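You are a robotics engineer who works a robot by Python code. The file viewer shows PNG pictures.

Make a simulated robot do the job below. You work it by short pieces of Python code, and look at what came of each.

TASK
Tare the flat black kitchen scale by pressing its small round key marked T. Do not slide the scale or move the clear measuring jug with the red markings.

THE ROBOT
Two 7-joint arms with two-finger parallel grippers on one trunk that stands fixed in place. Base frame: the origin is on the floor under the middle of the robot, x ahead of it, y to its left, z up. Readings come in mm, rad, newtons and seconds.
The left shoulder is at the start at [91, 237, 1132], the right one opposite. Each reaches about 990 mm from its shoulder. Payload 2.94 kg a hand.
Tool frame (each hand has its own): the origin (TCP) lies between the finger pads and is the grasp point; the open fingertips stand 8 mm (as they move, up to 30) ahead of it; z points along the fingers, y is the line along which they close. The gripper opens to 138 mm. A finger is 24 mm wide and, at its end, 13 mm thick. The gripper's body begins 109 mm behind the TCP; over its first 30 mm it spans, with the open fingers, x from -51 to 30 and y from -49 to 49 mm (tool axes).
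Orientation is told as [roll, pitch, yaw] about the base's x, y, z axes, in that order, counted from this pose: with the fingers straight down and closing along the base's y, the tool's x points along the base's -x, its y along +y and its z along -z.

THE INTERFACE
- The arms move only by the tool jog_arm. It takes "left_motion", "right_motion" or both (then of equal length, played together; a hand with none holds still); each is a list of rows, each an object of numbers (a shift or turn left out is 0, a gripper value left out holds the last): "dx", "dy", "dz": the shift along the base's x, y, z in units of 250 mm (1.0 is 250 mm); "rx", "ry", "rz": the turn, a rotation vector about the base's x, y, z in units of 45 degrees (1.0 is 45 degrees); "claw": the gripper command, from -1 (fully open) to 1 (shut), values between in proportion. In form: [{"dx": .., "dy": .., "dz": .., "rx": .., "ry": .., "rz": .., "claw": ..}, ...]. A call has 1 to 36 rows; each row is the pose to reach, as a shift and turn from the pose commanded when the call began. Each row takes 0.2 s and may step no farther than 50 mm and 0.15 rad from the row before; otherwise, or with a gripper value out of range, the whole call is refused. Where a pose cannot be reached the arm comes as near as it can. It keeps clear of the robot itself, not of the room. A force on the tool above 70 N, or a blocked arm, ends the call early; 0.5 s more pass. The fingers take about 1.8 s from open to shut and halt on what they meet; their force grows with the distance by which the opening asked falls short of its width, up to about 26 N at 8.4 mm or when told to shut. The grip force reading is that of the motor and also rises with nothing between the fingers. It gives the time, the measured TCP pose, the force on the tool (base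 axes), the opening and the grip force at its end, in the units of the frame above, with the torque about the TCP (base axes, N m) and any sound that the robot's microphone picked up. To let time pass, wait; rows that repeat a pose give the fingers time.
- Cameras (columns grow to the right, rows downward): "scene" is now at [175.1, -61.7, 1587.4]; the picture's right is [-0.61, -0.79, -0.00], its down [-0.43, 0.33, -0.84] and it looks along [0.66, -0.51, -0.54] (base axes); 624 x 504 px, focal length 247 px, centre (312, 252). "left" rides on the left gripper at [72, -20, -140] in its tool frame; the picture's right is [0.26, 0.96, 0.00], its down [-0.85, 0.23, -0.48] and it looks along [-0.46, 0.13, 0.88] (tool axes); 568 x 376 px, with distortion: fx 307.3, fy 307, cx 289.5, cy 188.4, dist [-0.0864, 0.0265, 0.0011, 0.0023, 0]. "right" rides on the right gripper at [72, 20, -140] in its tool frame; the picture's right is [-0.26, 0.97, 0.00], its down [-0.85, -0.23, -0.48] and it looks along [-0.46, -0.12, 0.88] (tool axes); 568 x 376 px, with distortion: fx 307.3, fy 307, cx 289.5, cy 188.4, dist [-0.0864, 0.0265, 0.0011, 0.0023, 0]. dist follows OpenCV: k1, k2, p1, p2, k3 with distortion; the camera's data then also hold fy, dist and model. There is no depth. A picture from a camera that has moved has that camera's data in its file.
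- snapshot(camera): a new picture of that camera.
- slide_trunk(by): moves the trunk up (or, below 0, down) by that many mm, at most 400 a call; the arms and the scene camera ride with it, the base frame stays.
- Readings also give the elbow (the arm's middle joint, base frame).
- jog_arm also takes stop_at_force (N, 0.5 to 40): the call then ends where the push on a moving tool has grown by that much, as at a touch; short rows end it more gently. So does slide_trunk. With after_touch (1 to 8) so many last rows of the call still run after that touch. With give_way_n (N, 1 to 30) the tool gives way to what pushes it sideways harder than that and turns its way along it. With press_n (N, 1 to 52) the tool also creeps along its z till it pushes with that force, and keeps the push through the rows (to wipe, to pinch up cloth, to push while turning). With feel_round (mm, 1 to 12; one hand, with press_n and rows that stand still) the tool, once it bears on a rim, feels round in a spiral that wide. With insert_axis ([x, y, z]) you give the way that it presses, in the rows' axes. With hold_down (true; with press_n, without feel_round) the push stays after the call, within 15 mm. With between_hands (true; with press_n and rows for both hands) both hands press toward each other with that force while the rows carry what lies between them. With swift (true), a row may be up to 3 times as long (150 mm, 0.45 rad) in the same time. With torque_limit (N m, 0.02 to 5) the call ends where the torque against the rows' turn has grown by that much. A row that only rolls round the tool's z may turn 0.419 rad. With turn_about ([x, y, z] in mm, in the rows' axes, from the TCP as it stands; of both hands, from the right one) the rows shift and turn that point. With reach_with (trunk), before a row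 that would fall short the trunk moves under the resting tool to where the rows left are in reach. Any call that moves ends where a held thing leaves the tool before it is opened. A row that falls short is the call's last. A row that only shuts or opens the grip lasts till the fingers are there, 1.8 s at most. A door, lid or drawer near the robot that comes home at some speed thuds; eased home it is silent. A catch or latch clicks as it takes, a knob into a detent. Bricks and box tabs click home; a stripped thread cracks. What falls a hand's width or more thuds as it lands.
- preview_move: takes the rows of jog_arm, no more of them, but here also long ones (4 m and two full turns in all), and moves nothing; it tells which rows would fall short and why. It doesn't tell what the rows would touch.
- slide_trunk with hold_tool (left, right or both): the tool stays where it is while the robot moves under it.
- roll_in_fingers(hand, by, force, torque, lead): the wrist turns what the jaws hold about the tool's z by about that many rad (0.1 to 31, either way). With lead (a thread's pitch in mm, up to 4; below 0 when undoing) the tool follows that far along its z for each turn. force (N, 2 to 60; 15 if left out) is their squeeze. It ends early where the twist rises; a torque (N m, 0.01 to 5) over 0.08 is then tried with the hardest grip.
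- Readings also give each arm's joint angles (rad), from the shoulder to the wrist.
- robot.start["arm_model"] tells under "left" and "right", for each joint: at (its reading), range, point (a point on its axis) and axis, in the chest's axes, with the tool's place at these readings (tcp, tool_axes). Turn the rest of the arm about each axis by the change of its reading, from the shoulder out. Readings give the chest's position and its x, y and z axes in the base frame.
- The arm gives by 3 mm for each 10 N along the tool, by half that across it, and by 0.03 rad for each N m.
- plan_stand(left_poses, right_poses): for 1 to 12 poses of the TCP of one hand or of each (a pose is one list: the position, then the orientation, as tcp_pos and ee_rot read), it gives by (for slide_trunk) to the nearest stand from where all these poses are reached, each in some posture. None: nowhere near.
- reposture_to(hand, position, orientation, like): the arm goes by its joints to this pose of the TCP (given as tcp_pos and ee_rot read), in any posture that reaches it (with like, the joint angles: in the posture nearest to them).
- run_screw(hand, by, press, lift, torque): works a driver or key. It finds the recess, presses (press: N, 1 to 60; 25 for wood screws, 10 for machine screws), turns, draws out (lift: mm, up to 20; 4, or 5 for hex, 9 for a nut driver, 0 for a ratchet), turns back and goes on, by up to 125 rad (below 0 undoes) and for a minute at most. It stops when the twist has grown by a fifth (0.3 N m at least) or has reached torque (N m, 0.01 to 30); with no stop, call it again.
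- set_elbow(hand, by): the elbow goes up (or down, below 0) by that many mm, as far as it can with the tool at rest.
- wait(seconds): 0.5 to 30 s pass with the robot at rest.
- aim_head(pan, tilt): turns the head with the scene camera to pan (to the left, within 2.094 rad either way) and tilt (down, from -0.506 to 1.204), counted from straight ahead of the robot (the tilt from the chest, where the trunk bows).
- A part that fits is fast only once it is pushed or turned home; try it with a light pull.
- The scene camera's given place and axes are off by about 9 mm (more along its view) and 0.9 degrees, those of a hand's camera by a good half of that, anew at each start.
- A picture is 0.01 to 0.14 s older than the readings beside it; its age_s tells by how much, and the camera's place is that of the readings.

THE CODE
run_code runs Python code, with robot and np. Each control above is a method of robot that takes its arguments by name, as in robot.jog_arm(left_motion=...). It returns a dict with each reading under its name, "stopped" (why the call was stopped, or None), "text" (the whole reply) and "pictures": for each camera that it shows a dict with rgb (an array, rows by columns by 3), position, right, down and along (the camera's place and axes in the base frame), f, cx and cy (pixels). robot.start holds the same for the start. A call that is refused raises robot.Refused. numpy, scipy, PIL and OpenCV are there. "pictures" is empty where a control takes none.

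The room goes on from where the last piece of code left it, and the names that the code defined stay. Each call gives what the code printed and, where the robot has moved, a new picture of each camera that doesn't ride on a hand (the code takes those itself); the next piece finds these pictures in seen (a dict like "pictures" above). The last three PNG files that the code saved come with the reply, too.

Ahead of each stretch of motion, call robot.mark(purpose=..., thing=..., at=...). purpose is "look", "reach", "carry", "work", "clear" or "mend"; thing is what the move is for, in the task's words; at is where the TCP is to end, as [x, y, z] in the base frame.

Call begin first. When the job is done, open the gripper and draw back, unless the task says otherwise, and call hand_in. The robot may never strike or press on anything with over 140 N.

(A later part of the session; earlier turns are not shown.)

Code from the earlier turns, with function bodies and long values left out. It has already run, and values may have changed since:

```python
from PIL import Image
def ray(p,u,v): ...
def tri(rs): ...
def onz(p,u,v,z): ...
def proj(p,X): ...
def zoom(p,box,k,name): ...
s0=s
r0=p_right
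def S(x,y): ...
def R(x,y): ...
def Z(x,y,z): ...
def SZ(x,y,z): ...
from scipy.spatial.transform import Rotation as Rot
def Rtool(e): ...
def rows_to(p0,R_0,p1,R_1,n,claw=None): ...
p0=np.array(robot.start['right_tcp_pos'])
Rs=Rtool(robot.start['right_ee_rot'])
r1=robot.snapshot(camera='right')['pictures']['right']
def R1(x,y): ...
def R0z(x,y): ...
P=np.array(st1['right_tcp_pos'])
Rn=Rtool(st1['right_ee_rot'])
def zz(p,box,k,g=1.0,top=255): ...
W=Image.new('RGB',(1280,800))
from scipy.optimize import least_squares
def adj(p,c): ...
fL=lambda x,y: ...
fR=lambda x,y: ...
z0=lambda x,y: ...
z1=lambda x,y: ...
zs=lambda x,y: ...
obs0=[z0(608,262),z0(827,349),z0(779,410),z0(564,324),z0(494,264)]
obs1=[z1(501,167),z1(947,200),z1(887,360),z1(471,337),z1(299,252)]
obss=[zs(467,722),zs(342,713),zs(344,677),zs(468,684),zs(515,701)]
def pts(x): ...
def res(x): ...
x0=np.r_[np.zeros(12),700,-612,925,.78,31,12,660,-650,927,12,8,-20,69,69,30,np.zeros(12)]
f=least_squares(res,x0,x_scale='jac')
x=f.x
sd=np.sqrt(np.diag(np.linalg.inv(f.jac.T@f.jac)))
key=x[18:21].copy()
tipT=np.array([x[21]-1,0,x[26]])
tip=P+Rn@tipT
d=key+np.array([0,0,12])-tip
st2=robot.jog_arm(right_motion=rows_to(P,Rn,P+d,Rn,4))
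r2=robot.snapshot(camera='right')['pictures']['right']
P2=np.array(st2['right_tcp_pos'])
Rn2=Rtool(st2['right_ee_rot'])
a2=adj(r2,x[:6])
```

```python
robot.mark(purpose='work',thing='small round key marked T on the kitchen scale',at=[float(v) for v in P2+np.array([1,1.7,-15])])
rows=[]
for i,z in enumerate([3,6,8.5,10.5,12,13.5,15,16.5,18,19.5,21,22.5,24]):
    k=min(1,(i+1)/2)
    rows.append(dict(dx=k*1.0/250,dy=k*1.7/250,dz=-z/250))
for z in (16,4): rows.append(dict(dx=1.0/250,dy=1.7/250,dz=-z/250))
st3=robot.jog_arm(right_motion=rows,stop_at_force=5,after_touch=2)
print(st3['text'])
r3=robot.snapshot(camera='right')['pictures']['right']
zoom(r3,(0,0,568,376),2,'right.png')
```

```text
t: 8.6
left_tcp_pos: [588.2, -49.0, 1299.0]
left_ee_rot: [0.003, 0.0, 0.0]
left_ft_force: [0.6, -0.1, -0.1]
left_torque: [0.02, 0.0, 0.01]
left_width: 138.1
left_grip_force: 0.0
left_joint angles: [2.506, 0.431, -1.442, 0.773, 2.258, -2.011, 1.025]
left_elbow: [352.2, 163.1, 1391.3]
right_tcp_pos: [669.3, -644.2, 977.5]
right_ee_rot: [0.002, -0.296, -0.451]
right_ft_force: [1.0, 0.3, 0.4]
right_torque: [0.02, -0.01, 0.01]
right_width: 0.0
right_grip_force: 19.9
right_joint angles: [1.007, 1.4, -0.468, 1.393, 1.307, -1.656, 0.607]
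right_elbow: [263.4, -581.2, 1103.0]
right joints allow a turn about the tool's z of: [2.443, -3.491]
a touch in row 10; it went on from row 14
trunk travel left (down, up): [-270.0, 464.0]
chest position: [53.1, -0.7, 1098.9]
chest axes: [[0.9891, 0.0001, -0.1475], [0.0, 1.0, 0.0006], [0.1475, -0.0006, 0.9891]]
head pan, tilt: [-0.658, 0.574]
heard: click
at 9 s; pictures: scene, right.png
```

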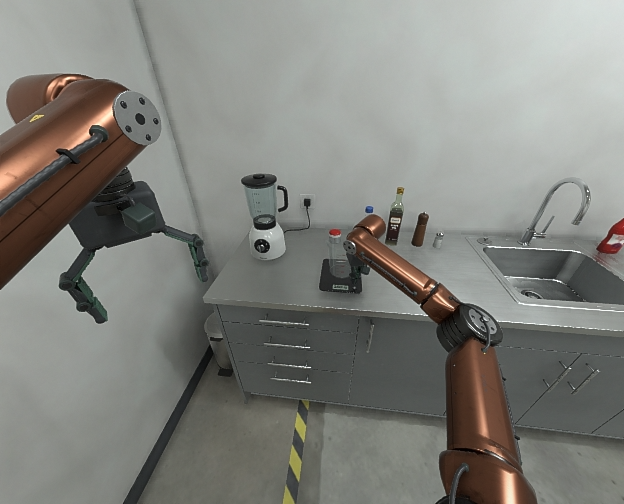

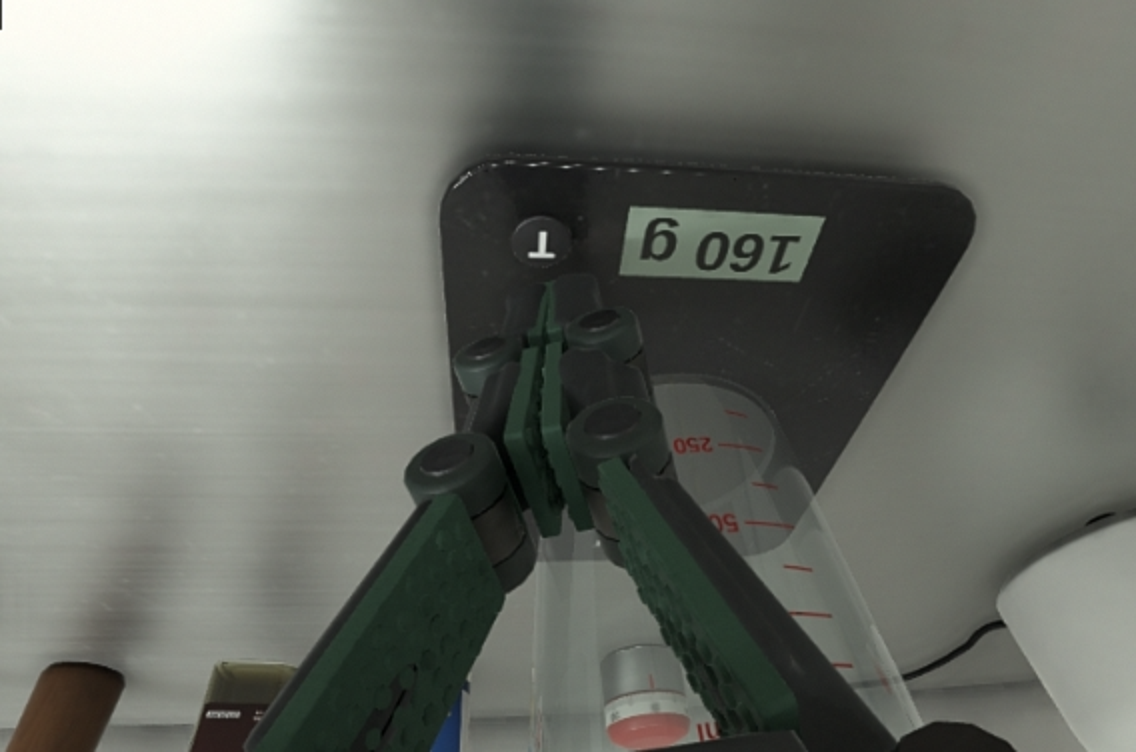

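```python
w=robot.wait(seconds=1.0)
print(w['t'],w['right_tcp_pos'],w['right_ft_force'],w.get('heard'))
r4=robot.snapshot(camera='right')['pictures']['right']
zoom(r4,(0,0,568,376),2,'right.png')
```

```text
9.6 [669.3, -644.0, 977.6] [-0.2, 0.4, 0.8] None
at 10 s; pictures: scene, right.png
```

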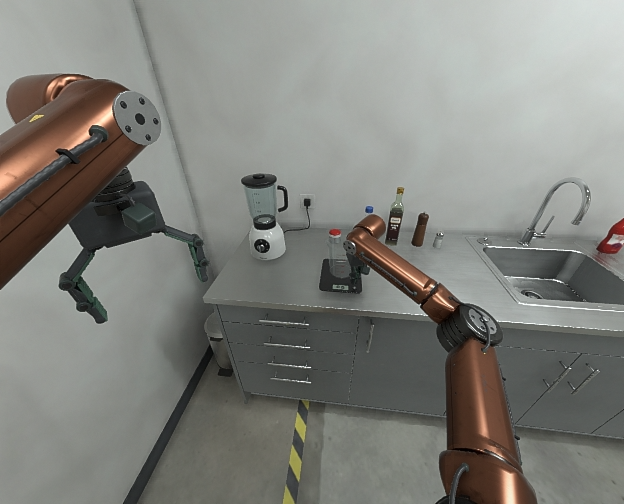

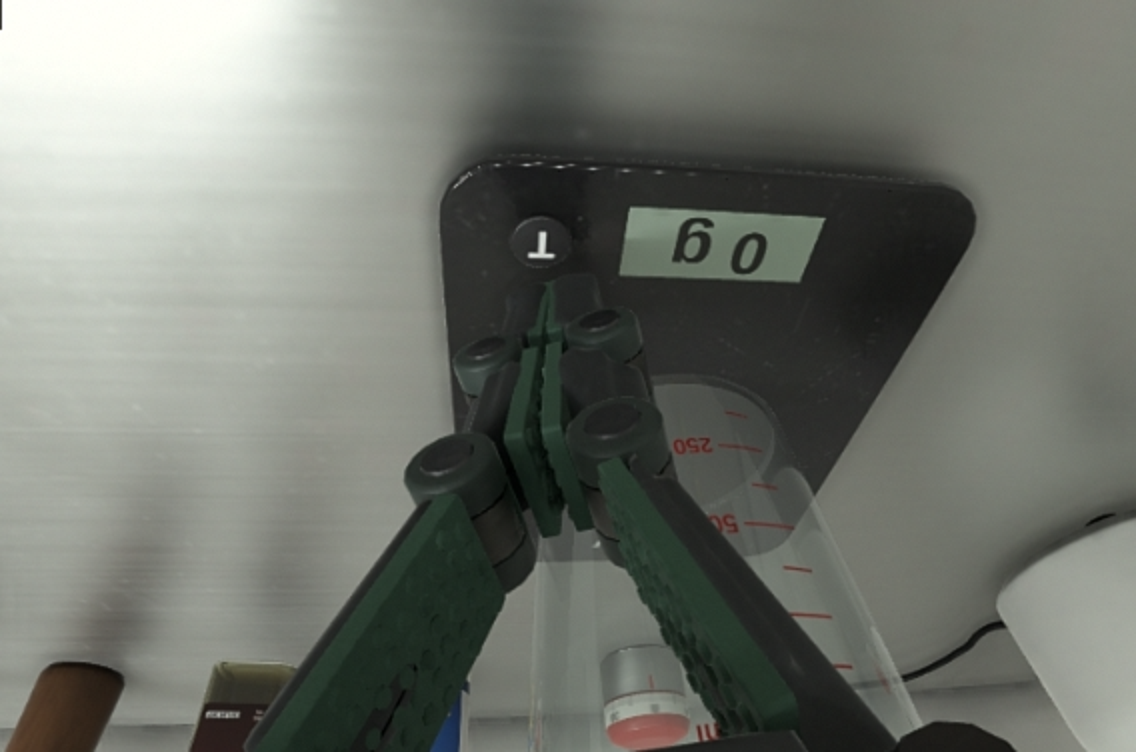

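```python
P3=np.array(w['right_tcp_pos']);end=P3+np.array([-125,60,115])
rows=rows_to(P3,Rn,end,Rn,10)
for row in rows[1:]: row['claw']=-1
pv=robot.preview_move(right_motion=rows)['text'];print(pv)
assert 'every row' in pv
robot.mark(purpose='clear',thing='flat black kitchen scale',at=[float(v) for v in end])
st5=robot.jog_arm(right_motion=rows)
print(st5['text'])
r5=robot.snapshot(camera='right')['pictures']['right'];s5=robot.snapshot(camera='scene')['pictures']['scene']
zoom(r5,(0,0,568,376),2,'right.png')
W=Image.new('RGB',(1400,800));W.paste(zz(s0,(310,220,380,300),10),(0,0));W.paste(zz(s5,(310,220,380,300),10),(700,0));W.save('cmp.png')
print([((proj(adj(r5,x[:6]),X)+.5)*2).round() for X in pts(x)])
```

```text
every row is in reach
t: 12.2
left_tcp_pos: [588.2, -48.8, 1298.9]
left_ee_rot: [0.001, 0.0, 0.0]
left_ft_force: [0.3, 0.0, -0.6]
left_torque: [0.02, 0.03, 0.03]
left_width: 138.1
left_grip_force: 0.1
left_joint angles: [2.506, 0.431, -1.442, 0.773, 2.258, -2.011, 1.025]
left_elbow: [352.2, 163.1, 1391.3]
right_tcp_pos: [545.9, -583.6, 1090.8]
right_ee_rot: [-0.003, -0.296, -0.45]
right_ft_force: [0.0, -0.4, -0.3]
right_torque: [-0.03, 0.0, -0.02]
right_width: 137.6
right_grip_force: 0.0
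right_joint angles: [0.764, 1.798, -0.178, 1.82, 1.688, -1.712, 0.843]
right_elbow: [149.9, -603.3, 1200.3]
right joints allow a turn about the tool's z of: [2.094, -3.84]
trunk travel left (down, up): [-270.0, 464.0]
chest position: [53.0, -0.6, 1098.9]
chest axes: [[0.9891, 0.0001, -0.1475], [0.0, 1.0, 0.0005], [0.1475, -0.0005, 0.9891]]
head pan, tilt: [-0.658, 0.574]
[array([647., 311.]), array([749., 313.]), array([738., 345.]), array([640., 343.]), array([602., 329.])]
at 12 s; pictures: scene, right.png, cmp.png
```

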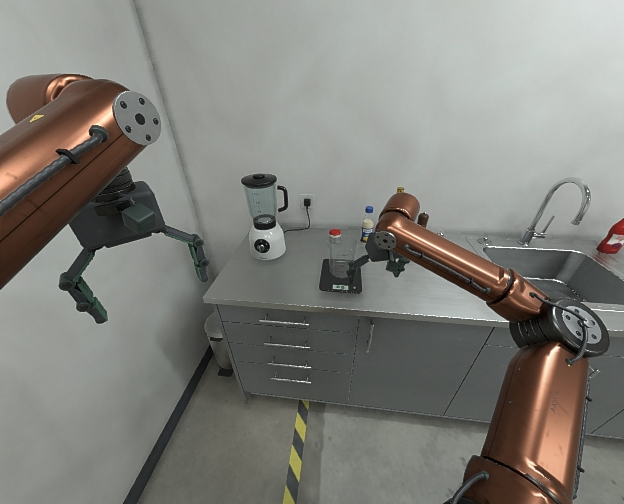

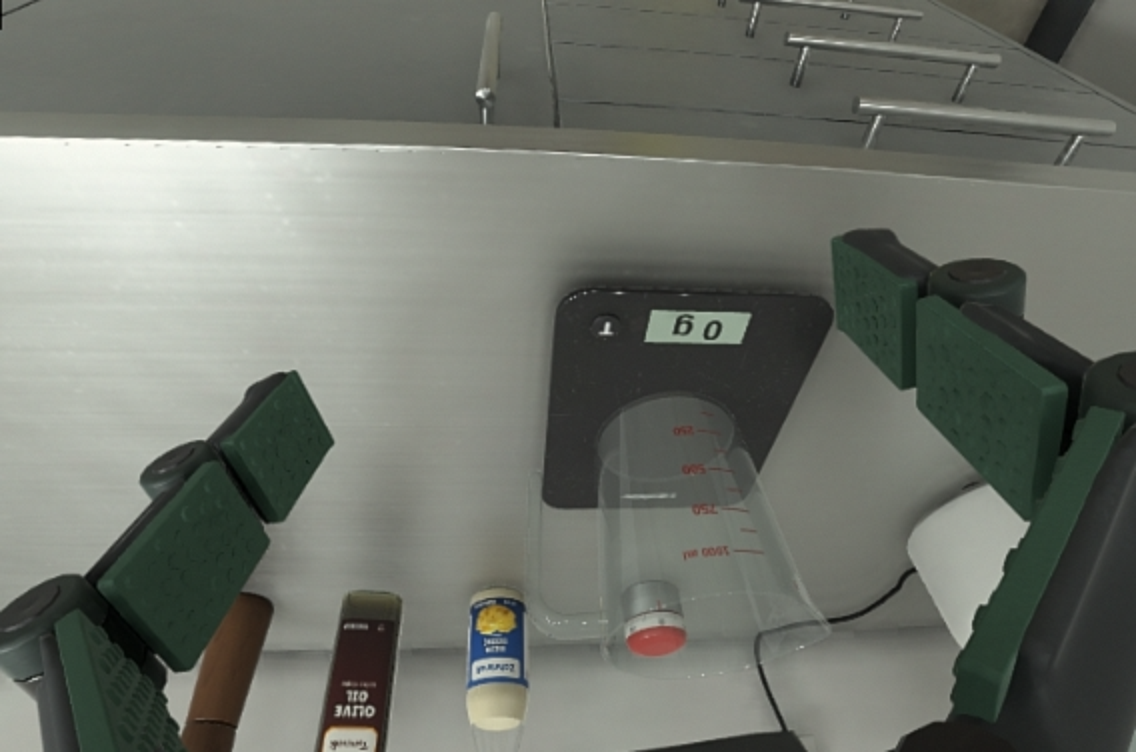

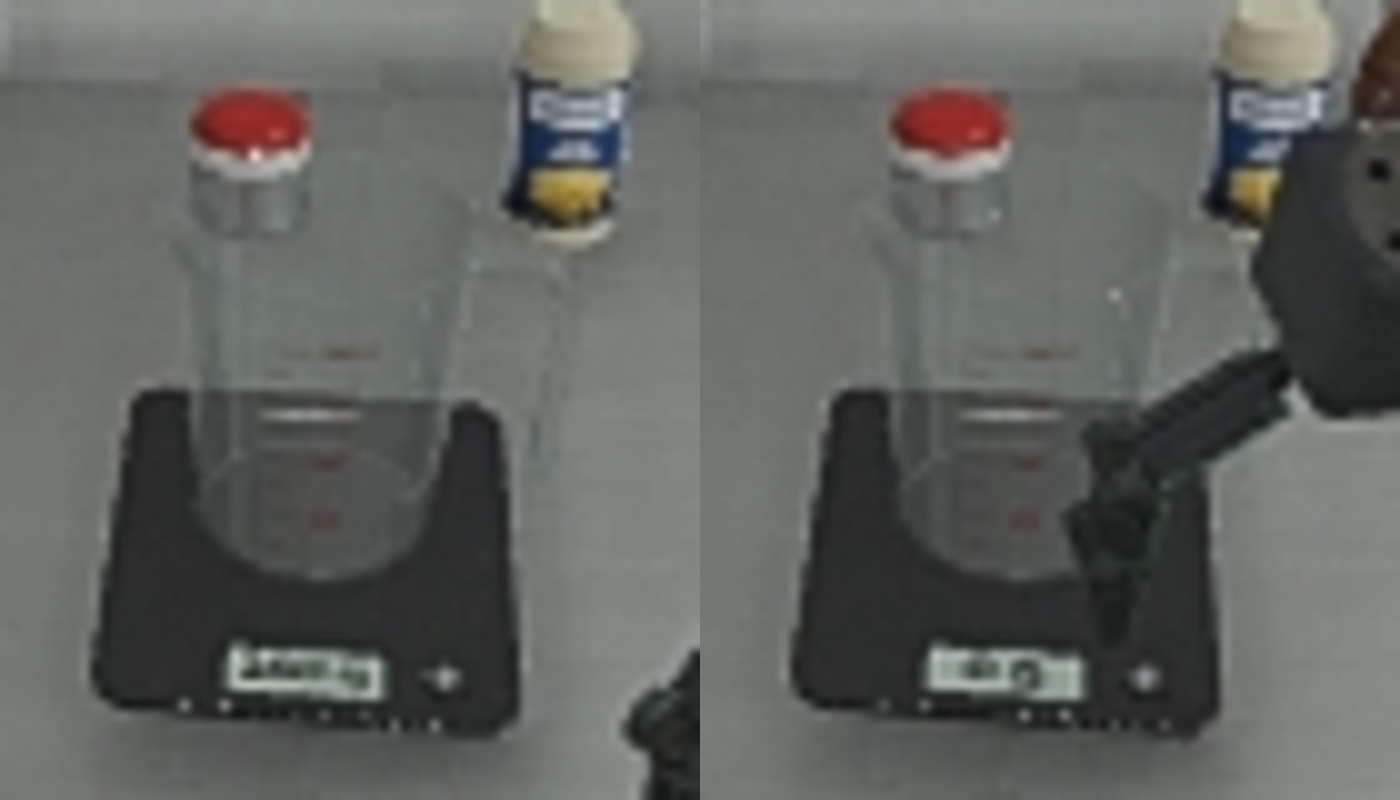

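Request:
hand_in()

```text
Handed in.
```

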